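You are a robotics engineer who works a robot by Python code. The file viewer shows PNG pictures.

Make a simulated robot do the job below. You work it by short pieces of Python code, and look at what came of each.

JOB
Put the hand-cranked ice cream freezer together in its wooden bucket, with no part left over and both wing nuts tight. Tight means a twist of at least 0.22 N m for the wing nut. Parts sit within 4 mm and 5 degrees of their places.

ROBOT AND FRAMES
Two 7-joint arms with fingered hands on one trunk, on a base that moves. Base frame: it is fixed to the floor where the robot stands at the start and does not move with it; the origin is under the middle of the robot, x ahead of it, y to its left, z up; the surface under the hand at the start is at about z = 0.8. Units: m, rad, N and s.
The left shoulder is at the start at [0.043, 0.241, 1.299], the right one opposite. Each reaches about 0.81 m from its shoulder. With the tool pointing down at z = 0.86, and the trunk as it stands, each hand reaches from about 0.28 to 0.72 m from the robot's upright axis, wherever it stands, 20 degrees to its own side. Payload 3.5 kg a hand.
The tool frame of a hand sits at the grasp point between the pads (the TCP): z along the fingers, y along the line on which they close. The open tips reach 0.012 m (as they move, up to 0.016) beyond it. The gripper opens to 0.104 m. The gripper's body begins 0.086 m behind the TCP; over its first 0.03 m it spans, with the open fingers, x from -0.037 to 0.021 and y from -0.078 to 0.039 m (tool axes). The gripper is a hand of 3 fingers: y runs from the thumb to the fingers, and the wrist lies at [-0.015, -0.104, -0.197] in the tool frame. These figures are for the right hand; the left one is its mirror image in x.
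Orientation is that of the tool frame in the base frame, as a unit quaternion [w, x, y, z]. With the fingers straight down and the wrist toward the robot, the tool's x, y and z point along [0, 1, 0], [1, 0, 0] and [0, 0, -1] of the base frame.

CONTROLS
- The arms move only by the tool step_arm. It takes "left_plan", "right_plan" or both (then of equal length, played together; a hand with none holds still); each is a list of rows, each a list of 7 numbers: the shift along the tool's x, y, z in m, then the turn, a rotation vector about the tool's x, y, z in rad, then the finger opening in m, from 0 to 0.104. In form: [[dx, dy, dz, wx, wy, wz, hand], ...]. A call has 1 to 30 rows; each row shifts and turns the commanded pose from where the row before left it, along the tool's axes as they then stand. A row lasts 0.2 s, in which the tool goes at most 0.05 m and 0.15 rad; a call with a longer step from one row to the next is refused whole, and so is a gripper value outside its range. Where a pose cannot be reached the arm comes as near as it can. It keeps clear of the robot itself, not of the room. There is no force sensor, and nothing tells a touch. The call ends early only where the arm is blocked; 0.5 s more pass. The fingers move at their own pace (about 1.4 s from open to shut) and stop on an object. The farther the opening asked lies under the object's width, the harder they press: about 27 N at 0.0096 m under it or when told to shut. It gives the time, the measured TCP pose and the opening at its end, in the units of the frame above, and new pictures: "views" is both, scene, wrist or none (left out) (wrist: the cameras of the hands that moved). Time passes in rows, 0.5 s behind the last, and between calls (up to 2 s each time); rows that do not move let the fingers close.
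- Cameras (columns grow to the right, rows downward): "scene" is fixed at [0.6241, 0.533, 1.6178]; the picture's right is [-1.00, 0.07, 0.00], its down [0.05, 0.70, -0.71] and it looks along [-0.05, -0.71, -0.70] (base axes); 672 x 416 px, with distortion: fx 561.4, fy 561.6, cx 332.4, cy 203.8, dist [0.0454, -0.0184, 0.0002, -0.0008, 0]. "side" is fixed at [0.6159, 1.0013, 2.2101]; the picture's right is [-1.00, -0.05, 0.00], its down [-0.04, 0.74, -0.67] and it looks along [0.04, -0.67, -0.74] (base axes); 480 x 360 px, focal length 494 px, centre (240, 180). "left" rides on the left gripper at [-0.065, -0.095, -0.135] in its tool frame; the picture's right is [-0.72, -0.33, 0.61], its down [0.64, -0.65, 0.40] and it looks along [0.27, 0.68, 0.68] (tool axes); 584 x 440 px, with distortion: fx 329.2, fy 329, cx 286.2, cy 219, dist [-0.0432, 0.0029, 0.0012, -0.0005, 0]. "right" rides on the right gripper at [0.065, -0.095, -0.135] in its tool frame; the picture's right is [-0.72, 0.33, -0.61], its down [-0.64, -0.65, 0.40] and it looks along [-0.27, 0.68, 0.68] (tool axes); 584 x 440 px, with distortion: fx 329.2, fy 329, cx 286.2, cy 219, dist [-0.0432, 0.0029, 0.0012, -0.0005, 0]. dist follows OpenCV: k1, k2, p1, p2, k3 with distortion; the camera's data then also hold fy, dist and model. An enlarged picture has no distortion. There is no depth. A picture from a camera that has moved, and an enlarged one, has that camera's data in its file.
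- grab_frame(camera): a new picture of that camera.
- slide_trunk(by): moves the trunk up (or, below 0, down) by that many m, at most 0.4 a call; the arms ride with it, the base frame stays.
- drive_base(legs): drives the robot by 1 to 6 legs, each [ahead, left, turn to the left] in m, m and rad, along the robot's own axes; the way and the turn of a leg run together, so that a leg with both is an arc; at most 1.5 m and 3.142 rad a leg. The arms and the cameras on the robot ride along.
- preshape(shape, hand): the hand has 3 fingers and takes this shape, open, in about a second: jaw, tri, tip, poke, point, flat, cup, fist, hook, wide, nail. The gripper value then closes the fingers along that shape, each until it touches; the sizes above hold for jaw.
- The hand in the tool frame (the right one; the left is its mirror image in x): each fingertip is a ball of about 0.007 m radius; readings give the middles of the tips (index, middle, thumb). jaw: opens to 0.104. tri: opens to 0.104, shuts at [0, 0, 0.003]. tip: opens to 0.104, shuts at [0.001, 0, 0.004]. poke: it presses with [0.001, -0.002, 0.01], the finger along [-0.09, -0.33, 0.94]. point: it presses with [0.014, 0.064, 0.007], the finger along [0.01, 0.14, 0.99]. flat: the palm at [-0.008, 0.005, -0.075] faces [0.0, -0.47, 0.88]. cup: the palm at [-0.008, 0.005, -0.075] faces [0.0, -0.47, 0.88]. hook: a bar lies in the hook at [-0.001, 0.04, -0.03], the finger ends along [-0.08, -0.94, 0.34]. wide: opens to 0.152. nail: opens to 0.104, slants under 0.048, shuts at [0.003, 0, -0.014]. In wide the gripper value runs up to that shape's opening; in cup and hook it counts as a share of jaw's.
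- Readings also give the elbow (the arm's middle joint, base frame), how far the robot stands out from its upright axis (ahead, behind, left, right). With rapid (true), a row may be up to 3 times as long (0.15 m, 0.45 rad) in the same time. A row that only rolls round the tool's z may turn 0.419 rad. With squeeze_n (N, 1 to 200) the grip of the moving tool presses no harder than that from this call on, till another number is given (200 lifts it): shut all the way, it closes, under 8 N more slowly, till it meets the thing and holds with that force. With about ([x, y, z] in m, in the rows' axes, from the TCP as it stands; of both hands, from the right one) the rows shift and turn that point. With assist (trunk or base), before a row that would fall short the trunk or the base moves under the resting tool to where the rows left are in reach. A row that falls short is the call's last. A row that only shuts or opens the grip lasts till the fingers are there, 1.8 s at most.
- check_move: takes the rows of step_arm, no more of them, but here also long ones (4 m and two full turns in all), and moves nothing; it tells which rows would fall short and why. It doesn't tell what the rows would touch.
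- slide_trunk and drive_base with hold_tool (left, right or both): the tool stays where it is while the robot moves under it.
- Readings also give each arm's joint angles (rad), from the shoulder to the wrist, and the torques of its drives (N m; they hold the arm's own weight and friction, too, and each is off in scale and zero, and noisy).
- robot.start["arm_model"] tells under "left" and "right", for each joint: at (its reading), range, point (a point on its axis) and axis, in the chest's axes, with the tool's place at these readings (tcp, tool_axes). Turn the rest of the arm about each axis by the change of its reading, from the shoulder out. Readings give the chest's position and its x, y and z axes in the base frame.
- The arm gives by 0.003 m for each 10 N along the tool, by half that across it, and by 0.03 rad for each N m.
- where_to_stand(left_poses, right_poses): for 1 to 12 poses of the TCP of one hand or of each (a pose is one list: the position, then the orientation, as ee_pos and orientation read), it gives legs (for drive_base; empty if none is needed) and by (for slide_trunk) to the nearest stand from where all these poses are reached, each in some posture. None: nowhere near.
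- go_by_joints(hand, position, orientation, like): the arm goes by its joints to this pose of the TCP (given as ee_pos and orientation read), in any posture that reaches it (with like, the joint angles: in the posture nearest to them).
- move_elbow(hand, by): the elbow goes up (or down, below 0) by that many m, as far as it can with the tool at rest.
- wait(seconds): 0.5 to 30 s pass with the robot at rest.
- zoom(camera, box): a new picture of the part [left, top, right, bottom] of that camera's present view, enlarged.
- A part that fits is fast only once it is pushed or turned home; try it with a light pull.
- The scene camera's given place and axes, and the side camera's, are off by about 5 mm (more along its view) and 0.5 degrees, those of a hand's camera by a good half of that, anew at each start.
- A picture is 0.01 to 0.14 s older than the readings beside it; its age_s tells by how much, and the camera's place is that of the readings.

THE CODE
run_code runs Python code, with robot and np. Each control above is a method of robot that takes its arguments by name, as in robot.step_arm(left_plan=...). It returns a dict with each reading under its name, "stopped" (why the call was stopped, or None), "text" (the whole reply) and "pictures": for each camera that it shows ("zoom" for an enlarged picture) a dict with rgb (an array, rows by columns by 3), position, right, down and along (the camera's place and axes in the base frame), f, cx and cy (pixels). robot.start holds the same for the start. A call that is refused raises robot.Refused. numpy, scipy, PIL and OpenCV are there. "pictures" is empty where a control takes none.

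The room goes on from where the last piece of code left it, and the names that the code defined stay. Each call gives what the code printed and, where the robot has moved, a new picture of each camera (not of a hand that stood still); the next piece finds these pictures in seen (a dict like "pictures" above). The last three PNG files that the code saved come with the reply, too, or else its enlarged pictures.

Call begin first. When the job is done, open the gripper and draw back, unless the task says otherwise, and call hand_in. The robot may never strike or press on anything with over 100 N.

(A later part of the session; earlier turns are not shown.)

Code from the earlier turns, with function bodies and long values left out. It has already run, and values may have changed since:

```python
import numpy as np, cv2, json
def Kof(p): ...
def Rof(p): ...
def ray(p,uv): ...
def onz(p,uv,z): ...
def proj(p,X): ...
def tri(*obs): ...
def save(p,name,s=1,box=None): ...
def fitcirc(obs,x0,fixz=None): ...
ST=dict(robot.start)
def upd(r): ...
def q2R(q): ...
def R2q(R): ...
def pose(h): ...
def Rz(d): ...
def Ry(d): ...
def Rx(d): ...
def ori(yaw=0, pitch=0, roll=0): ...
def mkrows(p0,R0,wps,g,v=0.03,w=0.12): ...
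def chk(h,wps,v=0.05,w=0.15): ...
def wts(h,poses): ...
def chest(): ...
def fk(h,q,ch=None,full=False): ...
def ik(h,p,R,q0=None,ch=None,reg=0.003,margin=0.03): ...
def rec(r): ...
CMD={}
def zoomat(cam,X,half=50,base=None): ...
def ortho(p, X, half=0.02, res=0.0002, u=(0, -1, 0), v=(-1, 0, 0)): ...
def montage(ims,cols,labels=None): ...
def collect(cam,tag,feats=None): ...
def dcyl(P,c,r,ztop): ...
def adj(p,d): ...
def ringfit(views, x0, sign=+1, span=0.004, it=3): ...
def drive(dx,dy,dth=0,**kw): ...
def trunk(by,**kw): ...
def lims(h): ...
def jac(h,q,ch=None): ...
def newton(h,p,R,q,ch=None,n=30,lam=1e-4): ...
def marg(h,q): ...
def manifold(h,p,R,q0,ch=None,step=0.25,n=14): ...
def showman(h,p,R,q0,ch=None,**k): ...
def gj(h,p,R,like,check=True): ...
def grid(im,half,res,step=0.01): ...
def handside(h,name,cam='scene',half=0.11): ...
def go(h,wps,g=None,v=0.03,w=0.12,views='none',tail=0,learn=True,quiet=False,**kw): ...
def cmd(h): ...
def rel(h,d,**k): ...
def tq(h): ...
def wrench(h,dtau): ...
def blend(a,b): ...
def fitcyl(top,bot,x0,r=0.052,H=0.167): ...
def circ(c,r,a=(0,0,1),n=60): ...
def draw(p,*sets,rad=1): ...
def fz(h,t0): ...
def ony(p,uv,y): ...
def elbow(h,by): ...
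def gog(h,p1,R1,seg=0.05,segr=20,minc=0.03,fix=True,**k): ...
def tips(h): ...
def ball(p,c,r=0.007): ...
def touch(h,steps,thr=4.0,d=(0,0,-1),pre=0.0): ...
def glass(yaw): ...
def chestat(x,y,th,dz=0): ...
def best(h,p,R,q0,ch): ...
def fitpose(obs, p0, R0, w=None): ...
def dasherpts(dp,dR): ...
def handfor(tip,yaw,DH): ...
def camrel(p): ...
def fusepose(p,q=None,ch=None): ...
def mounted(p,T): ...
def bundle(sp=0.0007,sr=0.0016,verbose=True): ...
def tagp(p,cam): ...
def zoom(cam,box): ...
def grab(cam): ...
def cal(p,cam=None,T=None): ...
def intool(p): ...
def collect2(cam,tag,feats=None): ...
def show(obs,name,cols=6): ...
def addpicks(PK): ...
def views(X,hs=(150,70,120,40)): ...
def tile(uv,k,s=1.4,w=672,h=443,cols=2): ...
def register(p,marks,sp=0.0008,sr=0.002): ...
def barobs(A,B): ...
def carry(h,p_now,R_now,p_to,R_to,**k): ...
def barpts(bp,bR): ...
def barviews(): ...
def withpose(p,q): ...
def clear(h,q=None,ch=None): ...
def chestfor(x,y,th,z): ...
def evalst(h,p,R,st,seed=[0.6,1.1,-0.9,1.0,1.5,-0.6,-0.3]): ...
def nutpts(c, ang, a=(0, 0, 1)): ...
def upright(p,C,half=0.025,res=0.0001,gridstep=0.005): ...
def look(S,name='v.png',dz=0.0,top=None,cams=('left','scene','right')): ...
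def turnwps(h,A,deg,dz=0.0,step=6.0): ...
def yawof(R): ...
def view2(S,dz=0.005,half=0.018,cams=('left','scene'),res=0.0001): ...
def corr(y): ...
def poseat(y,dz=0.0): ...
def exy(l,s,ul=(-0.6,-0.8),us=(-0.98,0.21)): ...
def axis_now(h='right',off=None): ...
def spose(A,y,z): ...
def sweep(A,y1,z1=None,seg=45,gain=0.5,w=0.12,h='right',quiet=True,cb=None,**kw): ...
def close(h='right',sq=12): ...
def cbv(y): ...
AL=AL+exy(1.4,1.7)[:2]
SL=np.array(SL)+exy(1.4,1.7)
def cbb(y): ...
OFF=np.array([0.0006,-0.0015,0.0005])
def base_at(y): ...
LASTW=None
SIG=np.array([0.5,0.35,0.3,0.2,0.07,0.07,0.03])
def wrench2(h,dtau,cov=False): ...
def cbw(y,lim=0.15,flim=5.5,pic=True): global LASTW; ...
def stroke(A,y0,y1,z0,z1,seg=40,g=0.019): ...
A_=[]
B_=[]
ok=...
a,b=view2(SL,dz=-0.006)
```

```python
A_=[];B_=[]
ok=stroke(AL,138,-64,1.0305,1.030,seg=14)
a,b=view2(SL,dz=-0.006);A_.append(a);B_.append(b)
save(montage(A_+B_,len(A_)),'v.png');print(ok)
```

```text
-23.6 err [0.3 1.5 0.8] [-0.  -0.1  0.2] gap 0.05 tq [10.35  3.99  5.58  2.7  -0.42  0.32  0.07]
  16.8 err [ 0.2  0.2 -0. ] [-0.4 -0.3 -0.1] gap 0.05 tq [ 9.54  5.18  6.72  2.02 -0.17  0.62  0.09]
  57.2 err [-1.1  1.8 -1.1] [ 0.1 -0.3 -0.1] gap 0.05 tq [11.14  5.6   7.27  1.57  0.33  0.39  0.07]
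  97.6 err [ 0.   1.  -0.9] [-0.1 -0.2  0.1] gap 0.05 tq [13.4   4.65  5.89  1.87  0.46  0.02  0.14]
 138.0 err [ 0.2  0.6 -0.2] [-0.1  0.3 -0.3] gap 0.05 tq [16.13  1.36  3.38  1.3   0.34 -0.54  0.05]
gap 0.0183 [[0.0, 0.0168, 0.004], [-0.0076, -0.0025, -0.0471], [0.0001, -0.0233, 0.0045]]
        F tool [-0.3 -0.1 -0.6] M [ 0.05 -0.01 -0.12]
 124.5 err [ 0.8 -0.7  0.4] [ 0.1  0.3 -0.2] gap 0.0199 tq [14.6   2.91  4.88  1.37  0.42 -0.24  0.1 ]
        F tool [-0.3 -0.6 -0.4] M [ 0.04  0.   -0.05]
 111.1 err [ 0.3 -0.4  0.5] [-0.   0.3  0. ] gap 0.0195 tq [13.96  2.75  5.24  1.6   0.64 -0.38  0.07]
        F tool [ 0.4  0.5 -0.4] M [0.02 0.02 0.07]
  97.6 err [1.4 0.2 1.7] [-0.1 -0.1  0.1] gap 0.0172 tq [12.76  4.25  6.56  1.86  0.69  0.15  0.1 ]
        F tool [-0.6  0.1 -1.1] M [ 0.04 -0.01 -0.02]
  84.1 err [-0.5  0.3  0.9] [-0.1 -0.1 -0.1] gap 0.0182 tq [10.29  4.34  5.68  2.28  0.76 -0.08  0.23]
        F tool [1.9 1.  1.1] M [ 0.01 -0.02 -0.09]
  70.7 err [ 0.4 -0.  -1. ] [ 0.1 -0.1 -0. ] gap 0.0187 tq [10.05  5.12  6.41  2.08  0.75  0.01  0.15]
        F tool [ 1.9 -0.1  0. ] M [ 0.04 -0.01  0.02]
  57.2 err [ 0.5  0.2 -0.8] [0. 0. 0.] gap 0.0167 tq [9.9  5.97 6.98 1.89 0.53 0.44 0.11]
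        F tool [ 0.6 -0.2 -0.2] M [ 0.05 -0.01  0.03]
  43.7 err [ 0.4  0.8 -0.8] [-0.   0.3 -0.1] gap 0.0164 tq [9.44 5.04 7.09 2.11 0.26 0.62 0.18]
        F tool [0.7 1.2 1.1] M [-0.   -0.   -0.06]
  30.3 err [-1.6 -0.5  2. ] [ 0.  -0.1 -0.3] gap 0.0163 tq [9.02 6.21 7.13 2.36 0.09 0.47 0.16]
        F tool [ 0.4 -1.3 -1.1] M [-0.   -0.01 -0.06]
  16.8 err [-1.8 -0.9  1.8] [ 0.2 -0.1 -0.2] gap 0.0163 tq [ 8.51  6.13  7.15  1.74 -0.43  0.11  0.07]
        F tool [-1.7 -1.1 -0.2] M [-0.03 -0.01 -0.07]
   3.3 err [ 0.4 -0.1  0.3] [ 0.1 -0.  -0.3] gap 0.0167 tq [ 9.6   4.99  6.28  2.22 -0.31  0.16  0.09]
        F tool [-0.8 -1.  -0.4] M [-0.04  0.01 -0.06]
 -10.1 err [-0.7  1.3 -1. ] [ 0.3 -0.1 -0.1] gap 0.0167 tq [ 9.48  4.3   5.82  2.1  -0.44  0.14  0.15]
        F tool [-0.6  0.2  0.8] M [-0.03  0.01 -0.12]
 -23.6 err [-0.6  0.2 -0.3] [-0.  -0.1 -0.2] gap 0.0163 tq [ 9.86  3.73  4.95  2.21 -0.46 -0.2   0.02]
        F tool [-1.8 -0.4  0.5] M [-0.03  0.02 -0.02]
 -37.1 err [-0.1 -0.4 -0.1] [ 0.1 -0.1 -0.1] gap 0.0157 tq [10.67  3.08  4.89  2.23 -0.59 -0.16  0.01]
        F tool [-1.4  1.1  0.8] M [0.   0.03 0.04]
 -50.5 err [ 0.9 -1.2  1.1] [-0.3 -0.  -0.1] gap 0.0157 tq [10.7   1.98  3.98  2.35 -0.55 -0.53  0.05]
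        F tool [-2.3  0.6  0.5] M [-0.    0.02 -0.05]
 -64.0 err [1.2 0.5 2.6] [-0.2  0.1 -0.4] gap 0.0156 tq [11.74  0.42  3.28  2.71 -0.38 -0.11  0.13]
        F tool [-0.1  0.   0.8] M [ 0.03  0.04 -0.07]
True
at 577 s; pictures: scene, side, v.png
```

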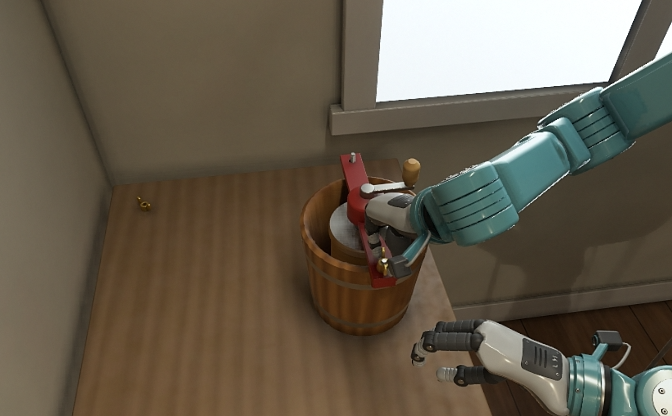

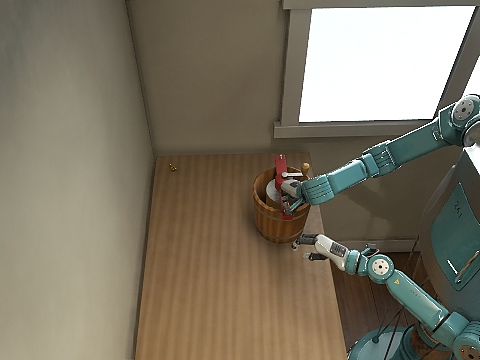

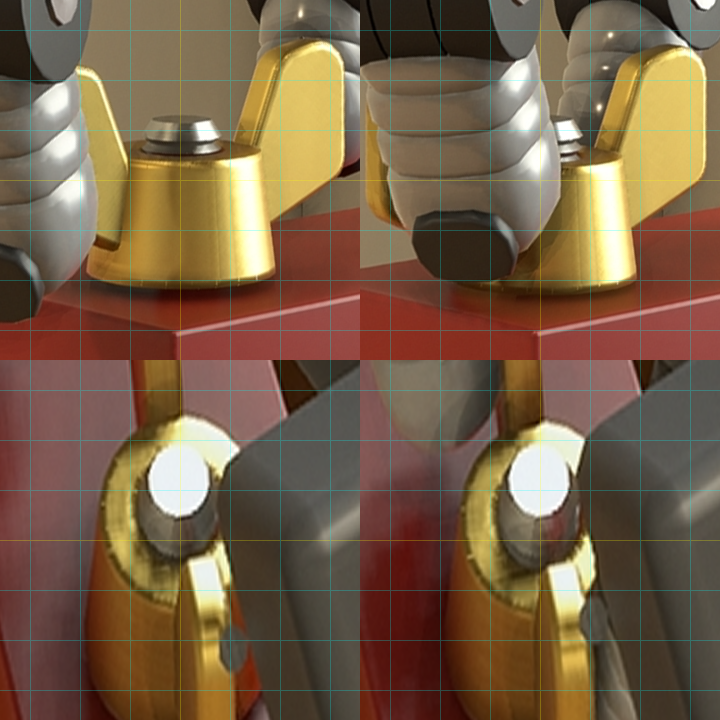

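```python
A_=[];B_=[]
ok=stroke(AL,138,-64,1.030,1.0297,seg=12)
a,b=view2(SL,dz=-0.006);A_.append(a);B_.append(b)
save(montage(A_+B_,len(A_)),'v.png');print(ok)
```

```text
-23.6 err [-1.2 -0.8 -1.8] [ 0.1 -0.1 -0.3] gap 0.0505 tq [ 9.38  4.11  5.85  2.82 -0.42  0.33  0.09]
  16.8 err [0.2 0.9 0.1] [-0.1 -0.1 -0.4] gap 0.0505 tq [ 8.81  6.27  7.18  2.06 -0.18  0.58  0.14]
  57.2 err [-1.1  1.6  0.4] [-0.1 -0.3 -0.1] gap 0.0505 tq [11.01  5.42  7.35  1.53  0.37  0.42  0.07]
  97.6 err [ 0.1 -0.6  0.2] [-0. -0. -0.] gap 0.0505 tq [12.31  3.81  5.52  1.97  0.46  0.09  0.12]
 138.0 err [-0.9 -0.5  1.5] [-0.1  0.3 -0.2] gap 0.0505 tq [15.98  1.39  3.48  1.3   0.34 -0.42  0.03]
gap 0.0187 [[0.0007, 0.0139, 0.0032], [-0.0079, -0.0033, -0.054], [0.0009, -0.0116, 0.0016]]
        F tool [-0.5 -2.1  4.9] M [ 0.03 -0.02 -0.08]
 126.1 err [0.7 1.  0.8] [ 0.2 -0.1 -0.4] gap 0.0197 tq [14.47  2.8   4.87  1.22  0.52 -0.4   0.05]
        F tool [ 0.1 -0.4 -0.7] M [0.08 0.   0.01]
 114.2 err [0.5 1.  0.9] [ 0.1 -0.1 -0.3] gap 0.0215 tq [13.81  3.06  5.51  1.32  0.58 -0.22  0.07]
        F tool [-0.2 -0.2 -0.6] M [0.06 0.01 0.02]
 102.3 err [ 1.  -0.  -0.2] [-0.1  0.1  0. ] gap 0.0177 tq [12.3   3.63  5.58  1.55  0.71 -0.23  0.1 ]
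        F tool [0.7 0.4 0.1] M [0.06 0.01 0.02]
  90.5 err [ 0.8  0.3 -0.4] [ 0.1 -0.  -0.2] gap 0.0183 tq [12.59  3.28  5.59  2.22  0.81 -0.07  0.19]
        F tool [1.1 1.6 0.3] M [-0.01  0.01 -0.03]
  78.6 err [ 0.8  0.  -0.4] [-0.2  0.3 -0.1] gap 0.0196 tq [10.73  4.79  6.49  2.33  0.84  0.01  0.23]
        F tool [ 1.9  0.4 -0.7] M [ 0.02 -0.02 -0.08]
  66.7 err [ 0.1  0.  -1. ] [ 0.4  0.2 -0.4] gap 0.0172 tq [10.05  5.05  6.61  2.04  0.79  0.25  0.15]
        F tool [1.4 0.5 0.1] M [ 0.05 -0.01  0.  ]
  54.8 err [-1.  -1.1  0.2] [ 0.1 -0.4 -0.1] gap 0.0164 tq [9.12 4.96 6.49 2.55 0.72 0.46 0.2 ]
        F tool [2.1 1.  0.8] M [ 0.03 -0.02 -0.03]
  42.9 err [ 0.4  0.  -1. ] [ 0.1  0.2 -0.4] gap 0.0192 tq [9.57 5.37 7.48 2.59 0.43 0.9  0.21]
        F tool [ 1.2  1.3 -0.6] M [ 0.02 -0.01 -0.05]
  31.1 err [-0.5  0.4  0.4] [ 0.1 -0.2 -0.3] gap 0.0175 tq [9.79 4.16 7.3  2.81 0.24 0.93 0.26]
        F tool [2.  1.9 0.3] M [-0.03 -0.   -0.09]
  19.2 err [-0.7 -0.2 -0.2] [ 0.1 -0.  -0.4] gap 0.017 tq [ 9.3   4.48  7.03  2.57 -0.07  0.72  0.19]
        F tool [1.2 0.9 0.3] M [-0.04 -0.   -0.07]
   7.3 err [-1.2 -0.3 -0.1] [ 0.1  0.1 -0.5] gap 0.0222 tq [ 9.37  4.49  7.1   2.65 -0.25  0.64  0.12]
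        F tool [ 0.6  0.3 -0.6] M [-0.03  0.01 -0.  ]
  -4.6 err [-0.9 -0.5  2.6] [-0.4  0.  -0.4] gap 0.0153 tq [10.01  4.09  5.75  2.06 -0.38  0.42  0.09]
        F tool [0.3 1.1 1.6] M [-0.04  0.02 -0.  ]
 -16.5 err [-0.8 -0.2  2.2] [ 0.1  0.2 -0. ] gap 0.0185 tq [10.33  3.74  5.62  2.37 -0.52  0.21  0.11]
        F tool [-0.3  0.4  0.3] M [-0.03  0.02 -0.05]
 -28.4 err [-0.1  1.1  0. ] [-0.3  0.  -0.3] gap 0.0213 tq [10.97  3.03  5.44  2.36 -0.73  0.21  0.11]
        F tool [-0.   1.6  0.4] M [-0.03  0.02 -0.03]
 -40.2 err [0.3 1.5 0.4] [-0.2 -0.  -0.2] gap 0.0193 tq [11.57  3.03  5.12  2.4  -0.75  0.23  0.15]
        F tool [0.5 2.4 0.9] M [ 0.02  0.03 -0.03]
 -52.1 err [0.3 1.4 0.2] [ 0.1  0.2 -0.1] gap 0.0178 tq [12.08  2.05  4.89  2.09 -0.8   0.52  0.34]
        F tool [3.  3.4 2.9] M [ 0.04  0.04 -0.17]
 -64.0 err [ 0.3 -1.1 -0.2] [-0.  -0.2  0.1] gap 0.0189 tq [11.83  1.36  4.49  2.84 -0.87  0.01  0.33]
        F tool [ 0.9  1.8 -0.2] M [ 0.06  0.03 -0.22]
False
at 604 s; pictures: scene, right, side, v.png
```

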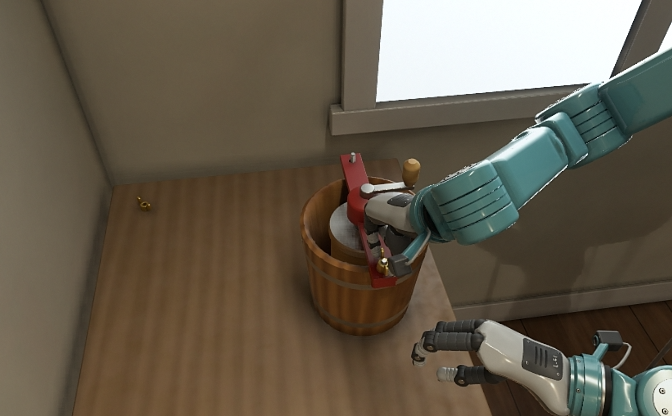

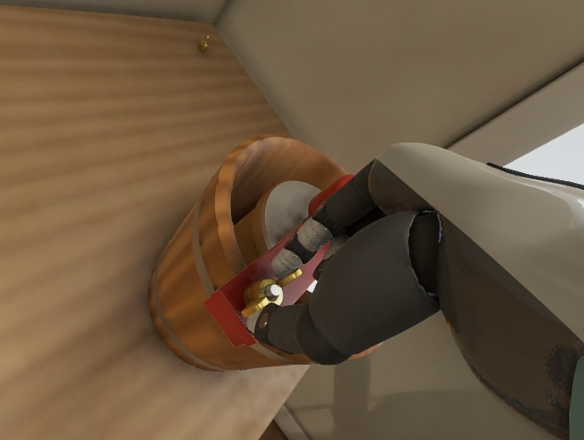

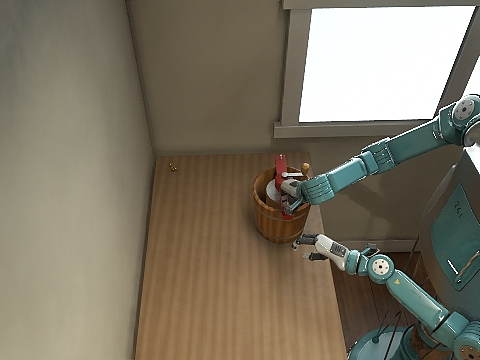

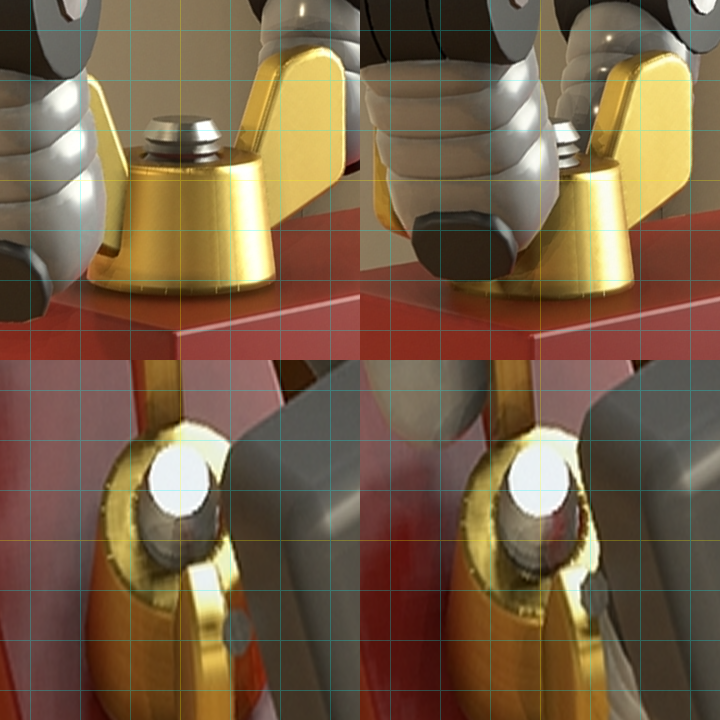

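```python
A_=[];B_=[]
sweep(AL,-50,1.030,seg=20,gain=0.2)
go('right',[],g=0.052,tail=2,learn=False,quiet=True)
a,b=view2(SL,dz=-0.006);A_.append(a);B_.append(b)
sweep(AL,148,1.030,seg=50,gain=0.35,cb=cbb)
go('right',[],g=0.020,tail=2,learn=False,quiet=True);go('right',[],tail=3,learn=False,quiet=True);print('gap',ST['right_finger_gap'],ST['right_fingertips']);cbw(148,pic=False)
a,b=view2(SL,dz=-0.006);A_.append(a);B_.append(b)
sweep(AL,130,1.030,seg=9,gain=0.15,cb=lambda y:cbw(y,lim=0.3,pic=False))
def cbt(y):
    r=cbw(y,lim=0.3,flim=6,pic=False);print('        ',ST['right_fingertips'][0],ST['right_fingertips'][2]);return r
sweep(AL,100,1.030,seg=5,gain=0.0,cb=cbt)
a,b=view2(SL,dz=-0.006);A_.append(a);B_.append(b)
save(montage(A_+B_,len(A_)),'v.png')
```

```text
-50.0 err [-1.3  0.3 -0.2] [-0.2  0.  -0. ] gap 0.0199 tq [13.11  2.83  5.36  2.18 -1.13  0.84  0.23]
  -0.5 err [ 1.3 -0.  -1.1] [-0.1 -0.  -0.2] gap 0.0516 tq [ 8.97  5.35  6.55  2.03 -0.42  0.49  0.14]
  49.0 err [ 0.2 -0.4  0.4] [ 0.2 -0.5 -0. ] gap 0.0516 tq [9.87 5.42 7.66 1.42 0.28 0.55 0.06]
  98.5 err [-0.1  0.3  0.9] [-0.1 -0.2 -0.6] gap 0.0516 tq [13.52  3.94  5.79  1.76  0.5   0.09  0.14]
 148.0 err [-0.5  1.1  0.8] [ 0.2  0.1 -0.6] gap 0.0516 tq [15.57  1.65  3.49  1.46  0.38 -0.51  0.12]
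gap 0.0183 [[0.0005, 0.0158, 0.0037], [-0.0091, -0.0038, -0.0465], [-0.0001, -0.0179, 0.0027]]
        F tool [ 0.2 -0.   0.2] M [-0.   -0.   -0.01]
 139.0 err [ 0.7 -0.4 -1.1] [-0.1  0.3 -0.3] gap 0.0183 tq [15.3   2.29  3.87  1.63  0.48 -0.39  0.11]
        F tool [-0.2 -0.  -0.3] M [ 0.04 -0.01 -0.07]
 130.0 err [ 0.  -1.1 -0.7] [-0.2  0.2 -0.4] gap 0.0183 tq [14.61  2.36  4.77  1.4   0.56 -0.3   0.08]
        F tool [-0.4  0.  -0.3] M [ 0.07 -0.   -0.05]
 125.0 err [ 0.2  0.  -0.7] [ 0.3 -0.  -0.3] gap 0.0183 tq [14.1   2.76  4.92  1.64  0.62 -0.37  0.14]
        F tool [ 0.2  0.4 -0.7] M [ 0.05 -0.01 -0.08]
         [0.0005, 0.0158, 0.0037] [-0.0004, -0.0192, 0.0028]
 120.0 err [ 0.3  0.2 -0.8] [ 0.1  0.2 -0.3] gap 0.0206 tq [14.2   3.    5.54  1.33  0.69 -0.25  0.07]
        F tool [-0.2 -0.2 -1.3] M [ 0.09  0.   -0.02]
         [-0.0002, 0.0167, 0.0039] [-0.0015, -0.0194, 0.0027]
 115.0 err [ 0.3 -0.1 -0.4] [-0.2  0.1 -0. ] gap 0.0206 tq [14.02  3.16  5.52  1.67  0.76 -0.14  0.13]
        F tool [-0.3  0.3 -1.2] M [ 0.06 -0.   -0.07]
         [0.0003, 0.0164, 0.0037] [-0.0019, -0.0193, 0.0029]
 110.0 err [-0.1  0.2 -0.4] [ 0.2 -0.3 -0.1] gap 0.0203 tq [15.48  3.17  6.68  1.38  0.61  0.39  0.11]
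        F tool [-2.5 -0.8 -2.1] M [ 0.03  0.01 -0.12]
         [0.0012, 0.0163, 0.0038] [-0.004, -0.0165, 0.0019]
 105.0 err [-0.5  0.2 -0.3] [ 0.1 -0.2  0.2] gap 0.0207 tq [14.55  4.28  7.22  1.56  0.49  1.02  0.14]
        F tool [-4.3 -0.9 -1.4] M [ 0.04 -0.01 -0.27]
         [0.001, 0.0169, 0.0041] [-0.0042, -0.016, 0.0027]
 100.0 err [-1.5  0.6 -0.4] [-0.1 -0.3 -0. ] gap 0.02 tq [12.97  4.57  6.66  1.43  0.32  0.54  0.19]
        F tool [-2.  -0.8 -0.1] M [ 0.02 -0.01 -0.23]
         [0.001, 0.0169, 0.0041] [-0.0056, -0.0172, 0.0015]
at 623 s; pictures: scene, right, side, v.png
```

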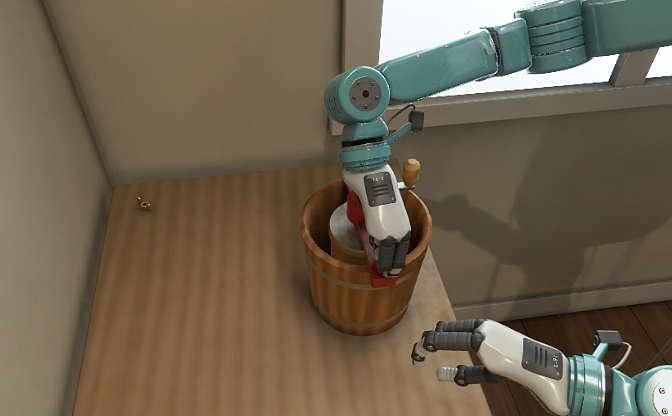

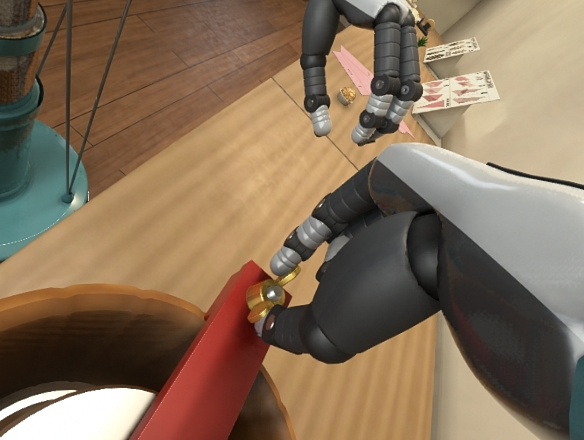

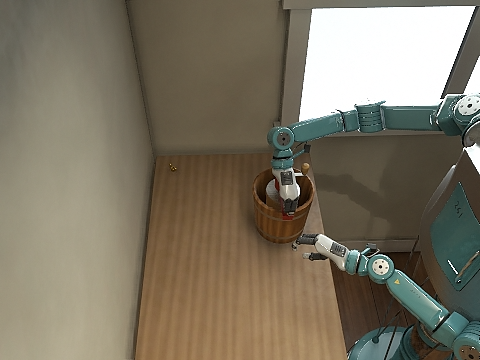

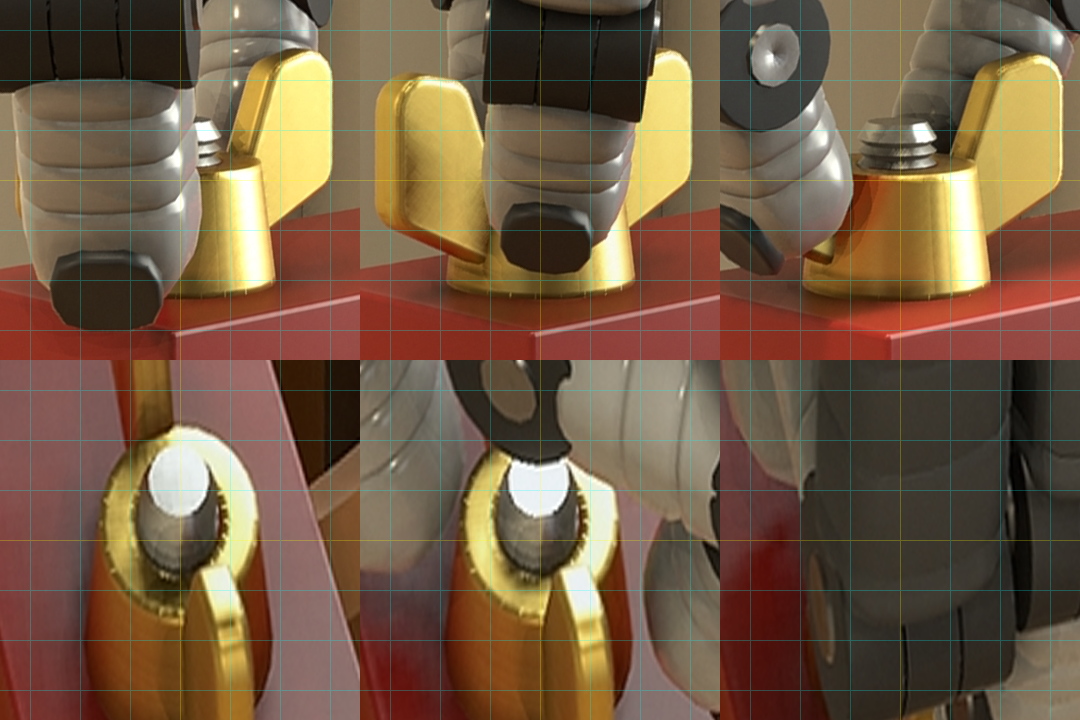

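```python
A_=[];B_=[]
sweep(AL,124,1.0295,seg=12,gain=0.25,cb=lambda y:cbw(y,lim=9,flim=99,pic=False))
a,b=view2(SL,dz=-0.006,cams=('left','right'));A_.append(a);B_.append(b)
close(sq=26);cbw(124,pic=False)
a,b=view2(SL,dz=-0.006,cams=('left','right'));A_.append(a);B_.append(b)
save(montage(A_+B_,len(A_)),'v.png')
```

```text
112.0 err [ 0.   0.5 -0.2] [ 0.3  0.3 -0.3] gap 0.0222 tq [13.75  3.09  4.75  1.75  0.55 -0.4   0.23]
        F tool [ 1.2  0.5 -0.2] M [-0.01  0.   -0.1 ]
 124.0 err [-1.5 -0.7 -0.3] [-0.2 -0.  -0.3] gap 0.0171 tq [13.77  1.41  3.87  1.38  0.66 -0.63  0.11]
        F tool [1.  2.1 1.3] M [0.03 0.01 0.03]
closed gap 0.0112 tq [14.49  3.11  4.67  1.41  0.33 -0.45  0.09] [[0.0018, 0.0087, 0.0042], [-0.0088, -0.0036, -0.0581], [-0.0001, -0.0158, 0.0034]]
        F tool [ 0.6 -0.7 -0.6] M [ 0.03 -0.    0.01]
at 627 s; pictures: scene, right, side, v.png
```

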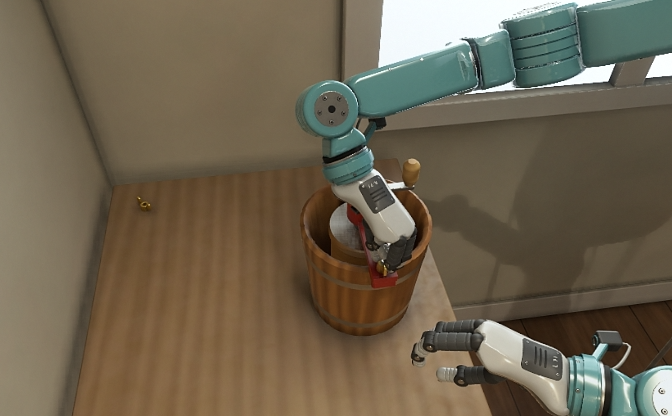

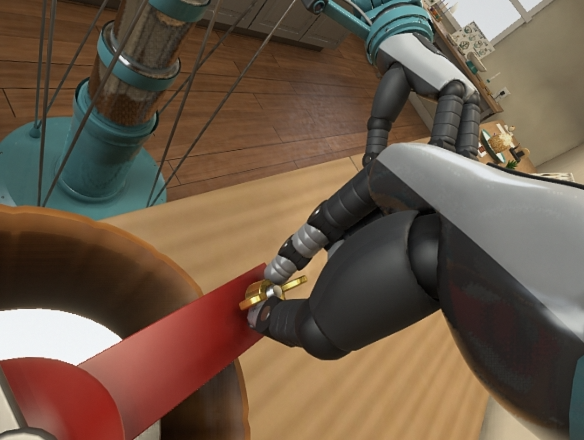

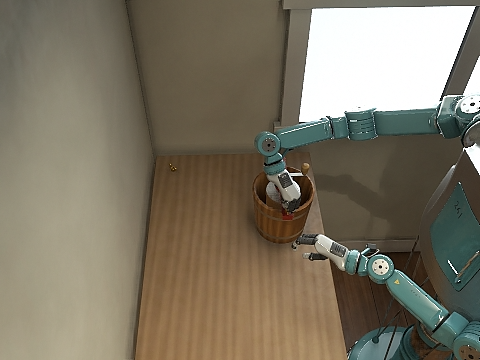

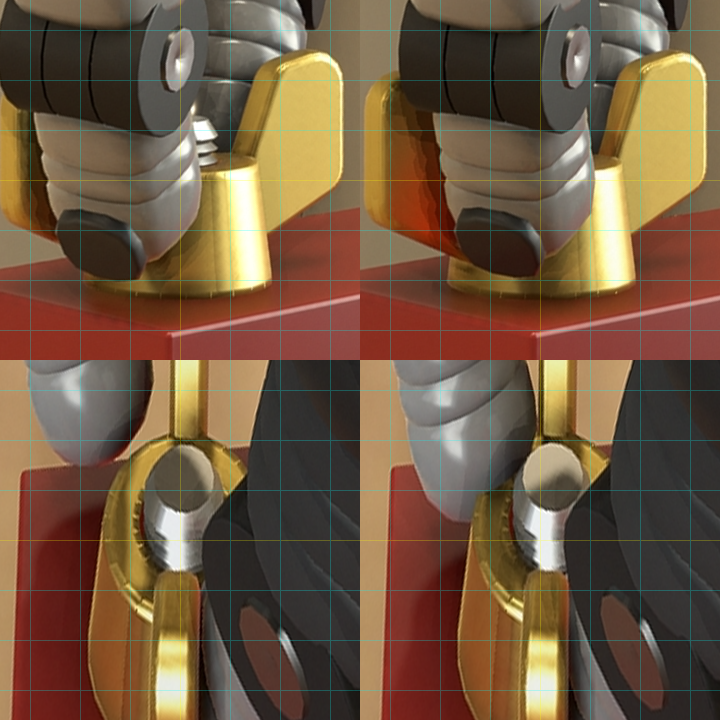

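```python
A_=[];B_=[]
def tighten(n,step=5,lim=0.4,kf=0.00025,h='right'):
    global AL
    for i in range(n):
        p,R=cmd(h);y=yawof(R)-step
        Q=Rz(-step);A=p+R@OFF
        sh=np.zeros(3)
        if LASTW is not None and np.linalg.norm(LASTW[:2])>1.5: sh[:2]=-kf*LASTW[:2]
        go(h,[(A+Q@(p-A)+sh,Q@R)],v=0.01,w=0.06,learn=False,quiet=True)
        print(round(y,1),'gap',ST[h+'_finger_gap'],'tq',tq(h),ST[h+'_fingertips'][0],ST[h+'_fingertips'][2])
        stop=cbw(y,lim=lim,flim=8,pic=False)
        a,b=view2(SL,dz=-0.006,cams=('left','right'));A_.append(a);B_.append(b)
        if stop: break
tighten(5)
save(montage(A_+B_,len(A_)),'v.png')
```

```text
119.0 gap 0.0113 tq [13.77  3.56  4.88  1.48  0.48 -0.39  0.11] [0.0009, 0.0101, 0.0041] [-0.0001, -0.0158, 0.0034]
        F tool [ 0.7 -0.4 -0.6] M [ 0.06 -0.01 -0.02]
114.0 gap 0.0092 tq [14.03  3.78  5.3   0.91  0.26 -0.65  0.14] [0.0009, 0.0101, 0.0041] [-0.0016, -0.015, 0.0019]
        F tool [ 1.8 -1.6 -1.2] M [0.03 0.02 0.01]
109.0 gap 0.0068 tq [14.1   3.02  5.75  1.16  0.5  -0.07  0.13] [0.0009, 0.0101, 0.0041] [-0.0032, -0.0151, 0.0016]
        F tool [-0.4 -0.4 -0.4] M [ 0.03  0.02 -0.06]
104.0 gap 0.0055 tq [13.64  3.37  5.92  0.95  0.17  0.49  0.14] [0.0019, 0.0084, 0.004] [-0.0041, -0.0152, 0.0019]
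        F tool [-2.3 -0.7  1.6] M [ 0.01  0.02 -0.17]
99.0 gap 0.0044 tq [11.95  4.23  5.92  1.36  0.29  0.48  0.23] [0.0019, 0.0084, 0.004] [-0.0041, -0.0152, 0.0019]
        F tool [-1.4 -0.1  1.8] M [ 0.02 -0.01 -0.27]
at 631 s; pictures: scene, right, side, v.png
```

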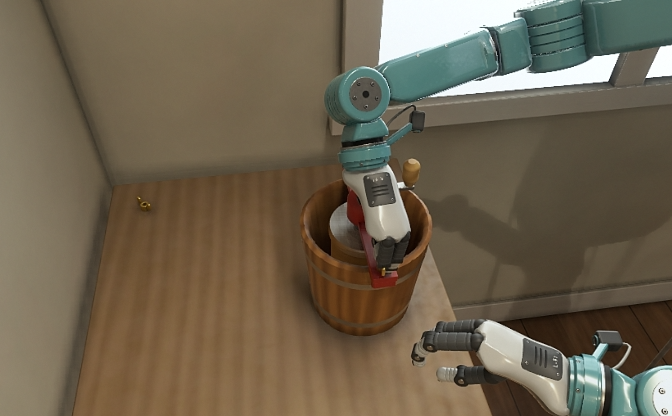

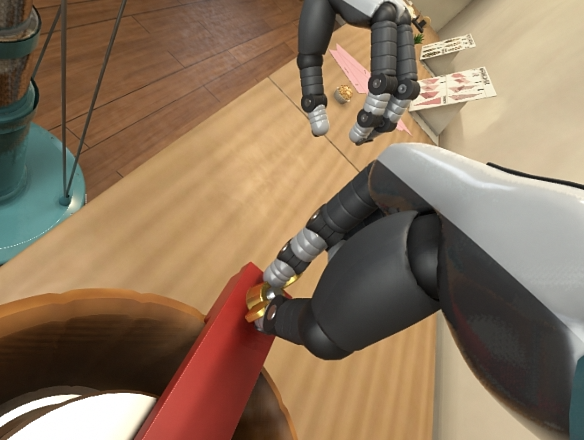

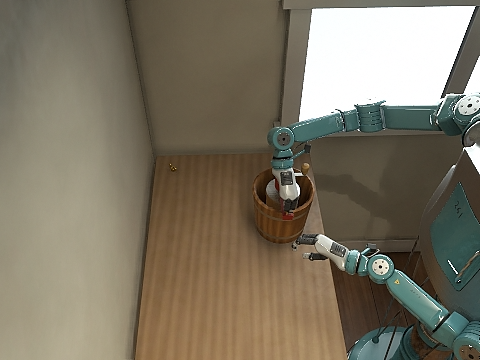

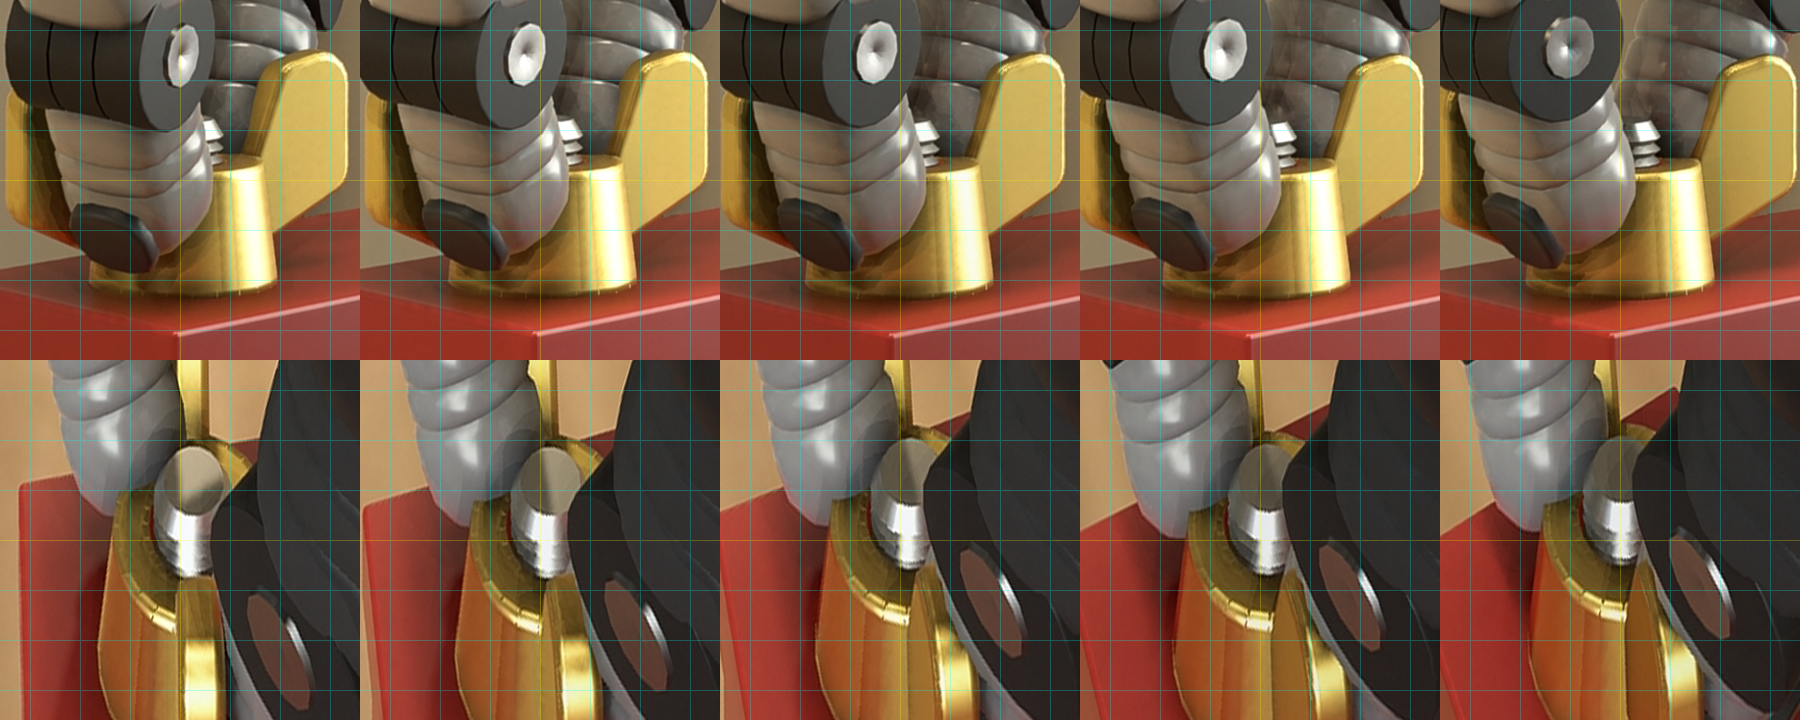

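```python
A_=[];B_=[]
tighten(5,lim=0.40)
save(montage(A_+B_,len(A_)),'v.png')
```

```text
94.0 gap 0.0044 tq [10.76  4.4   5.56  0.85  0.23  0.15  0.24] [0.0019, 0.0084, 0.004] [-0.0041, -0.0152, 0.0019]
        F tool [-0.1 -0.4  2.9] M [ 0.04  0.   -0.23]
89.0 gap 0.0036 tq [10.08  4.76  5.24  1.19  0.22  0.04  0.3 ] [0.0019, 0.0084, 0.004] [-0.0036, -0.0149, 0.0031]
        F tool [ 0.8 -0.3  3.3] M [ 0.01 -0.01 -0.27]
84.0 gap 0.0033 tq [10.54  5.45  5.98  1.2   0.16  0.53  0.25] [0.0026, 0.0084, 0.0051] [-0.0036, -0.0149, 0.0031]
        F tool [-1.1 -0.1  2.6] M [ 0.02 -0.02 -0.29]
79.0 gap 0.003 tq [9.47 5.11 5.43 1.44 0.38 0.16 0.35] [0.0018, 0.0071, 0.006] [-0.0036, -0.0149, 0.0031]
        F tool [1.  0.2 3.2] M [ 0.02 -0.02 -0.32]
74.0 gap 0.003 tq [8.43 5.26 4.67 1.11 0.18 0.09 0.33] [0.0018, 0.0071, 0.006] [-0.0036, -0.0149, 0.0031]
        F tool [0.9 0.2 5.4] M [ 0.01 -0.02 -0.32]
at 635 s; pictures: scene, right, side, v.png
```

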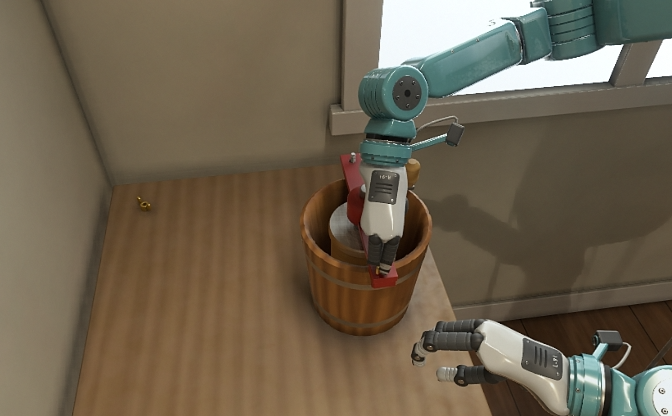

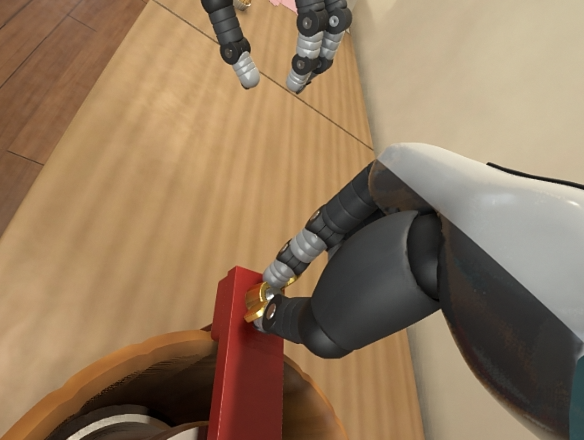

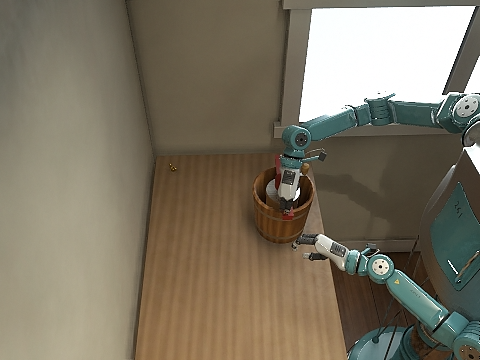

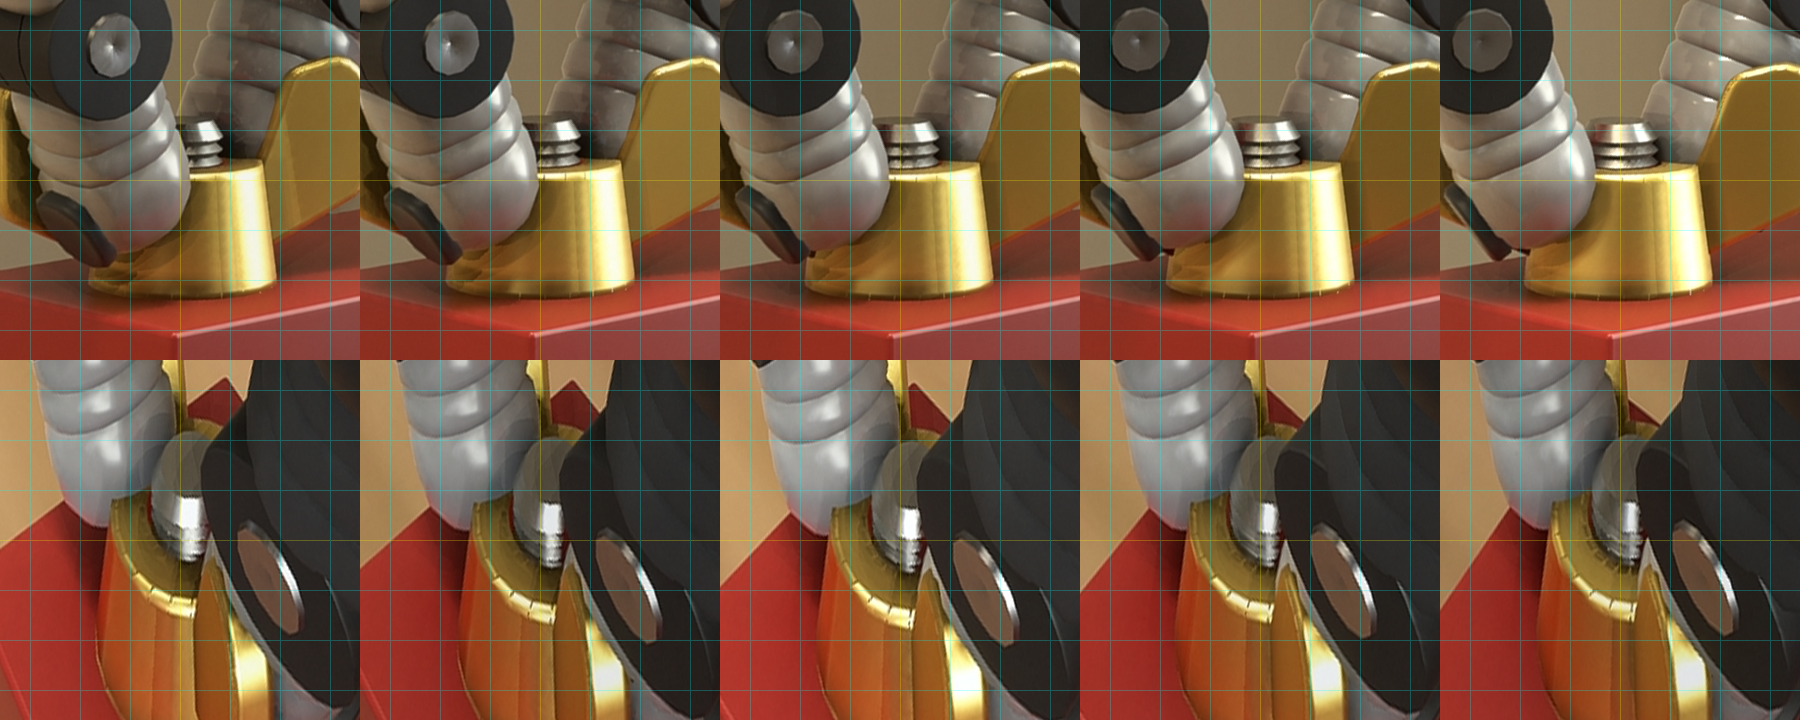

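```python
A_=[];B_=[]
tighten(4,lim=0.40)
save(montage(A_+B_,len(A_)),'v.png')
```

```text
69.0 gap 0.0028 tq [8.88 6.37 5.96 1.17 0.06 0.03 0.3 ] [0.0019, 0.0083, 0.0055] [-0.0039, -0.0142, 0.0024]
        F tool [ 0.6 -1.7  2.5] M [-0.01 -0.02 -0.29]
64.0 gap 0.0028 tq [ 9.7   5.82  6.4   1.01 -0.03  0.57  0.3 ] [0.0019, 0.0083, 0.0055] [-0.0038, -0.0138, 0.0033]
        F tool [-1.3  0.5  3.4] M [-0.01 -0.02 -0.35]
59.0 gap 0.0029 tq [9.12 5.8  6.48 1.34 0.1  0.4  0.33] [0.0019, 0.0083, 0.0055] [-0.0038, -0.0138, 0.0033]
        F tool [-0.2  0.2  2.7] M [-0.02 -0.02 -0.34]
54.0 gap 0.0029 tq [9.26 5.28 5.79 0.83 0.06 0.42 0.32] [0.0017, 0.0072, 0.0049] [-0.0057, -0.014, 0.0029]
        F tool [-0.6  1.4  4.9] M [-0.    0.   -0.33]
at 638 s; pictures: scene, right, side, v.png
```

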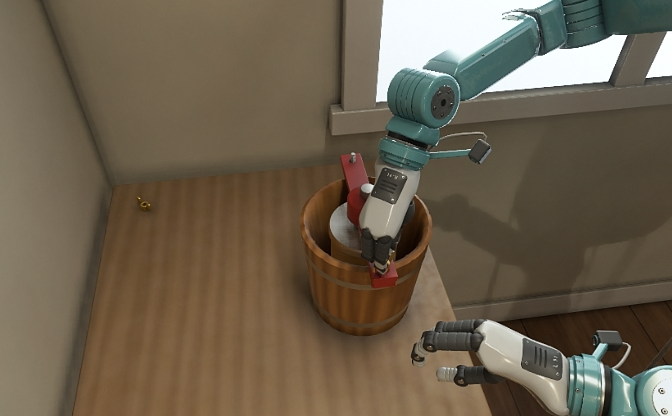

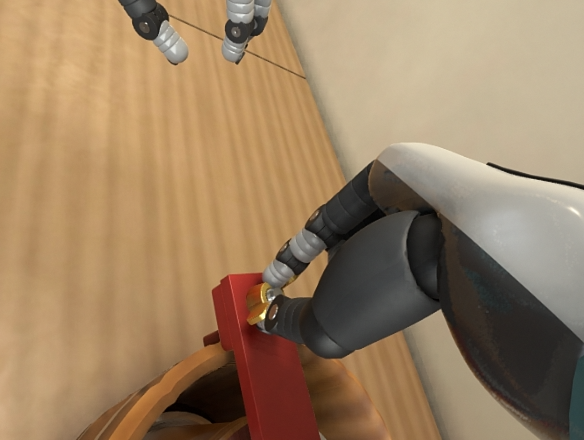

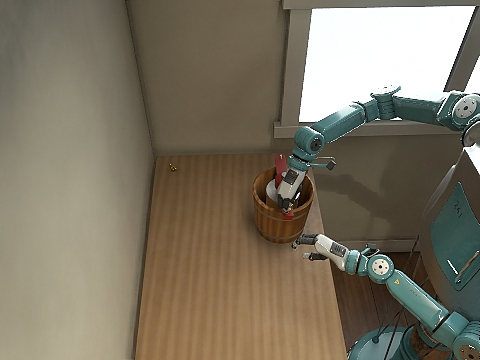

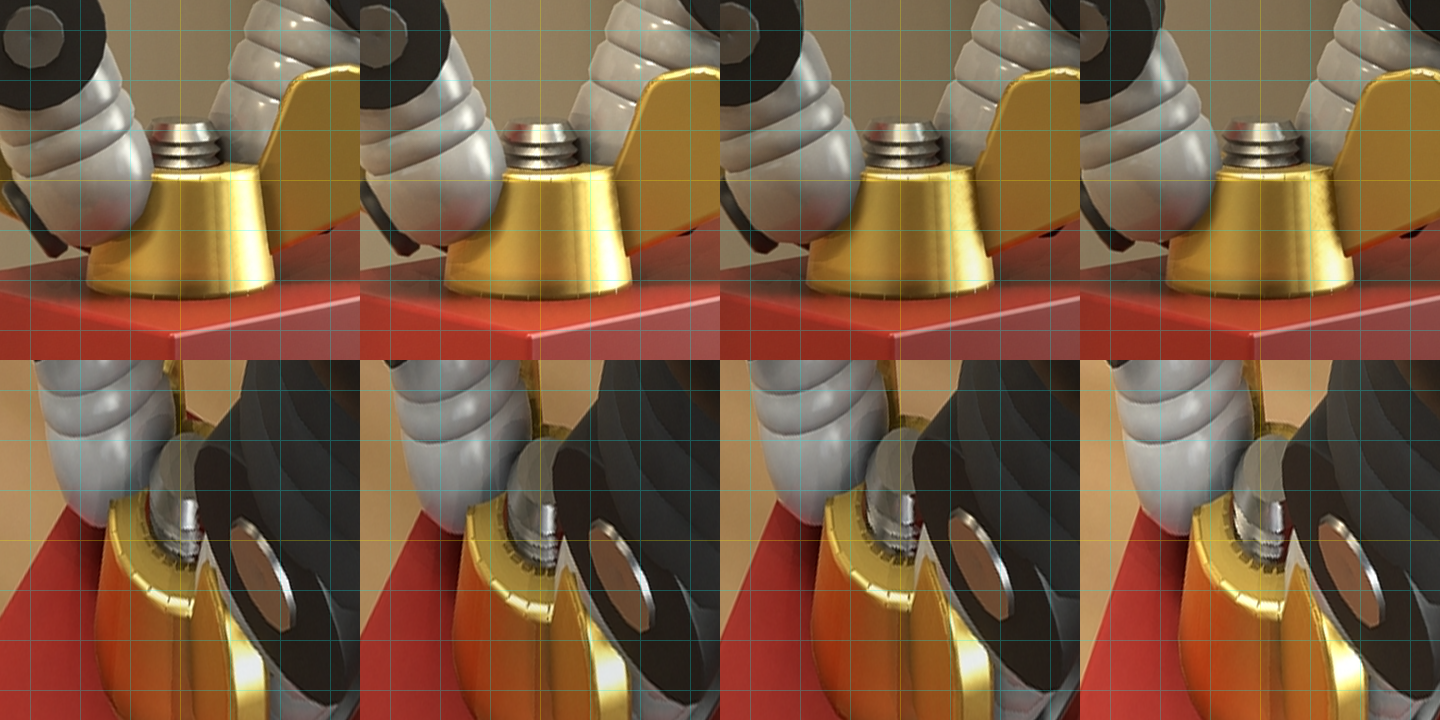

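```python
A_=[];B_=[]
tighten(2,lim=0.45)
tl=[tq('right')]
for i in range(3):
    go('right',[],tail=1,learn=False,quiet=True);tl.append(tq('right'))
print(np.array(tl))
go('right',[],g=0.052,tail=2,learn=False,quiet=True)
tf=[tq('right')]
for i in range(3):
    go('right',[],tail=1,learn=False,quiet=True);tf.append(tq('right'))
print(np.array(tf));print(wrench2('right',np.mean(tl,0)-np.mean(tf,0),True))
CMD['right']=None
rel('right',[0,0,0.05],v=0.015)
o=look(SL,'v.png',dz=-0.004)
```

```text
49.0 gap 0.002 tq [ 7.98  6.74  5.79  0.67 -0.22  0.08  0.29] [0.0017, 0.0072, 0.0049] [-0.0066, -0.0141, 0.0026]
        F tool [-1.  -0.7  4.4] M [-0.02 -0.03 -0.36]
44.0 gap 0.0018 tq [ 7.99  7.99  6.26  0.65 -0.33 -0.23  0.25] [0.002, 0.0082, 0.0053] [-0.006, -0.0128, 0.0019]
        F tool [-1.5 -3.3  1.8] M [-0.03 -0.03 -0.35]
[[ 7.99  7.99  6.26  0.65 -0.33 -0.23  0.25]
 [ 8.33  7.98  6.11  0.37 -0.25 -0.31  0.2 ]
 [ 8.41  7.81  6.23  0.36 -0.31 -0.28  0.22]
 [ 8.36  7.67  6.08  0.29 -0.32 -0.29  0.23]]
[[9.92 6.06 7.31 1.45 0.13 0.61 0.1 ]
 [9.9  5.91 7.36 1.65 0.13 0.6  0.09]
 [9.9  5.99 7.26 1.52 0.12 0.6  0.08]
 [9.9  5.81 7.25 1.47 0.12 0.59 0.07]]
(array([-1.8891, -3.3657, -1.7032, -0.0408, -0.0265, -0.3293]), array([0.5549, 0.4663, 0.7653, 0.0573, 0.0588, 0.0551]))
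right at [0.5208 0.0546 1.0774] err mm [-0.2  2.  -0.8] deg [0. 0. 0.] gap 0.0549 q [ 0.71  1.06 -0.84  1.8   1.2  -0.9  -0.03]
{'left': array([-0.61, -0.79,  0.  ]), 'scene': array([-0.98,  0.21,  0.  ]), 'right': array([ 0.17, -0.99,  0.  ])}
at 645 s; pictures: scene, right, side, v.png
```

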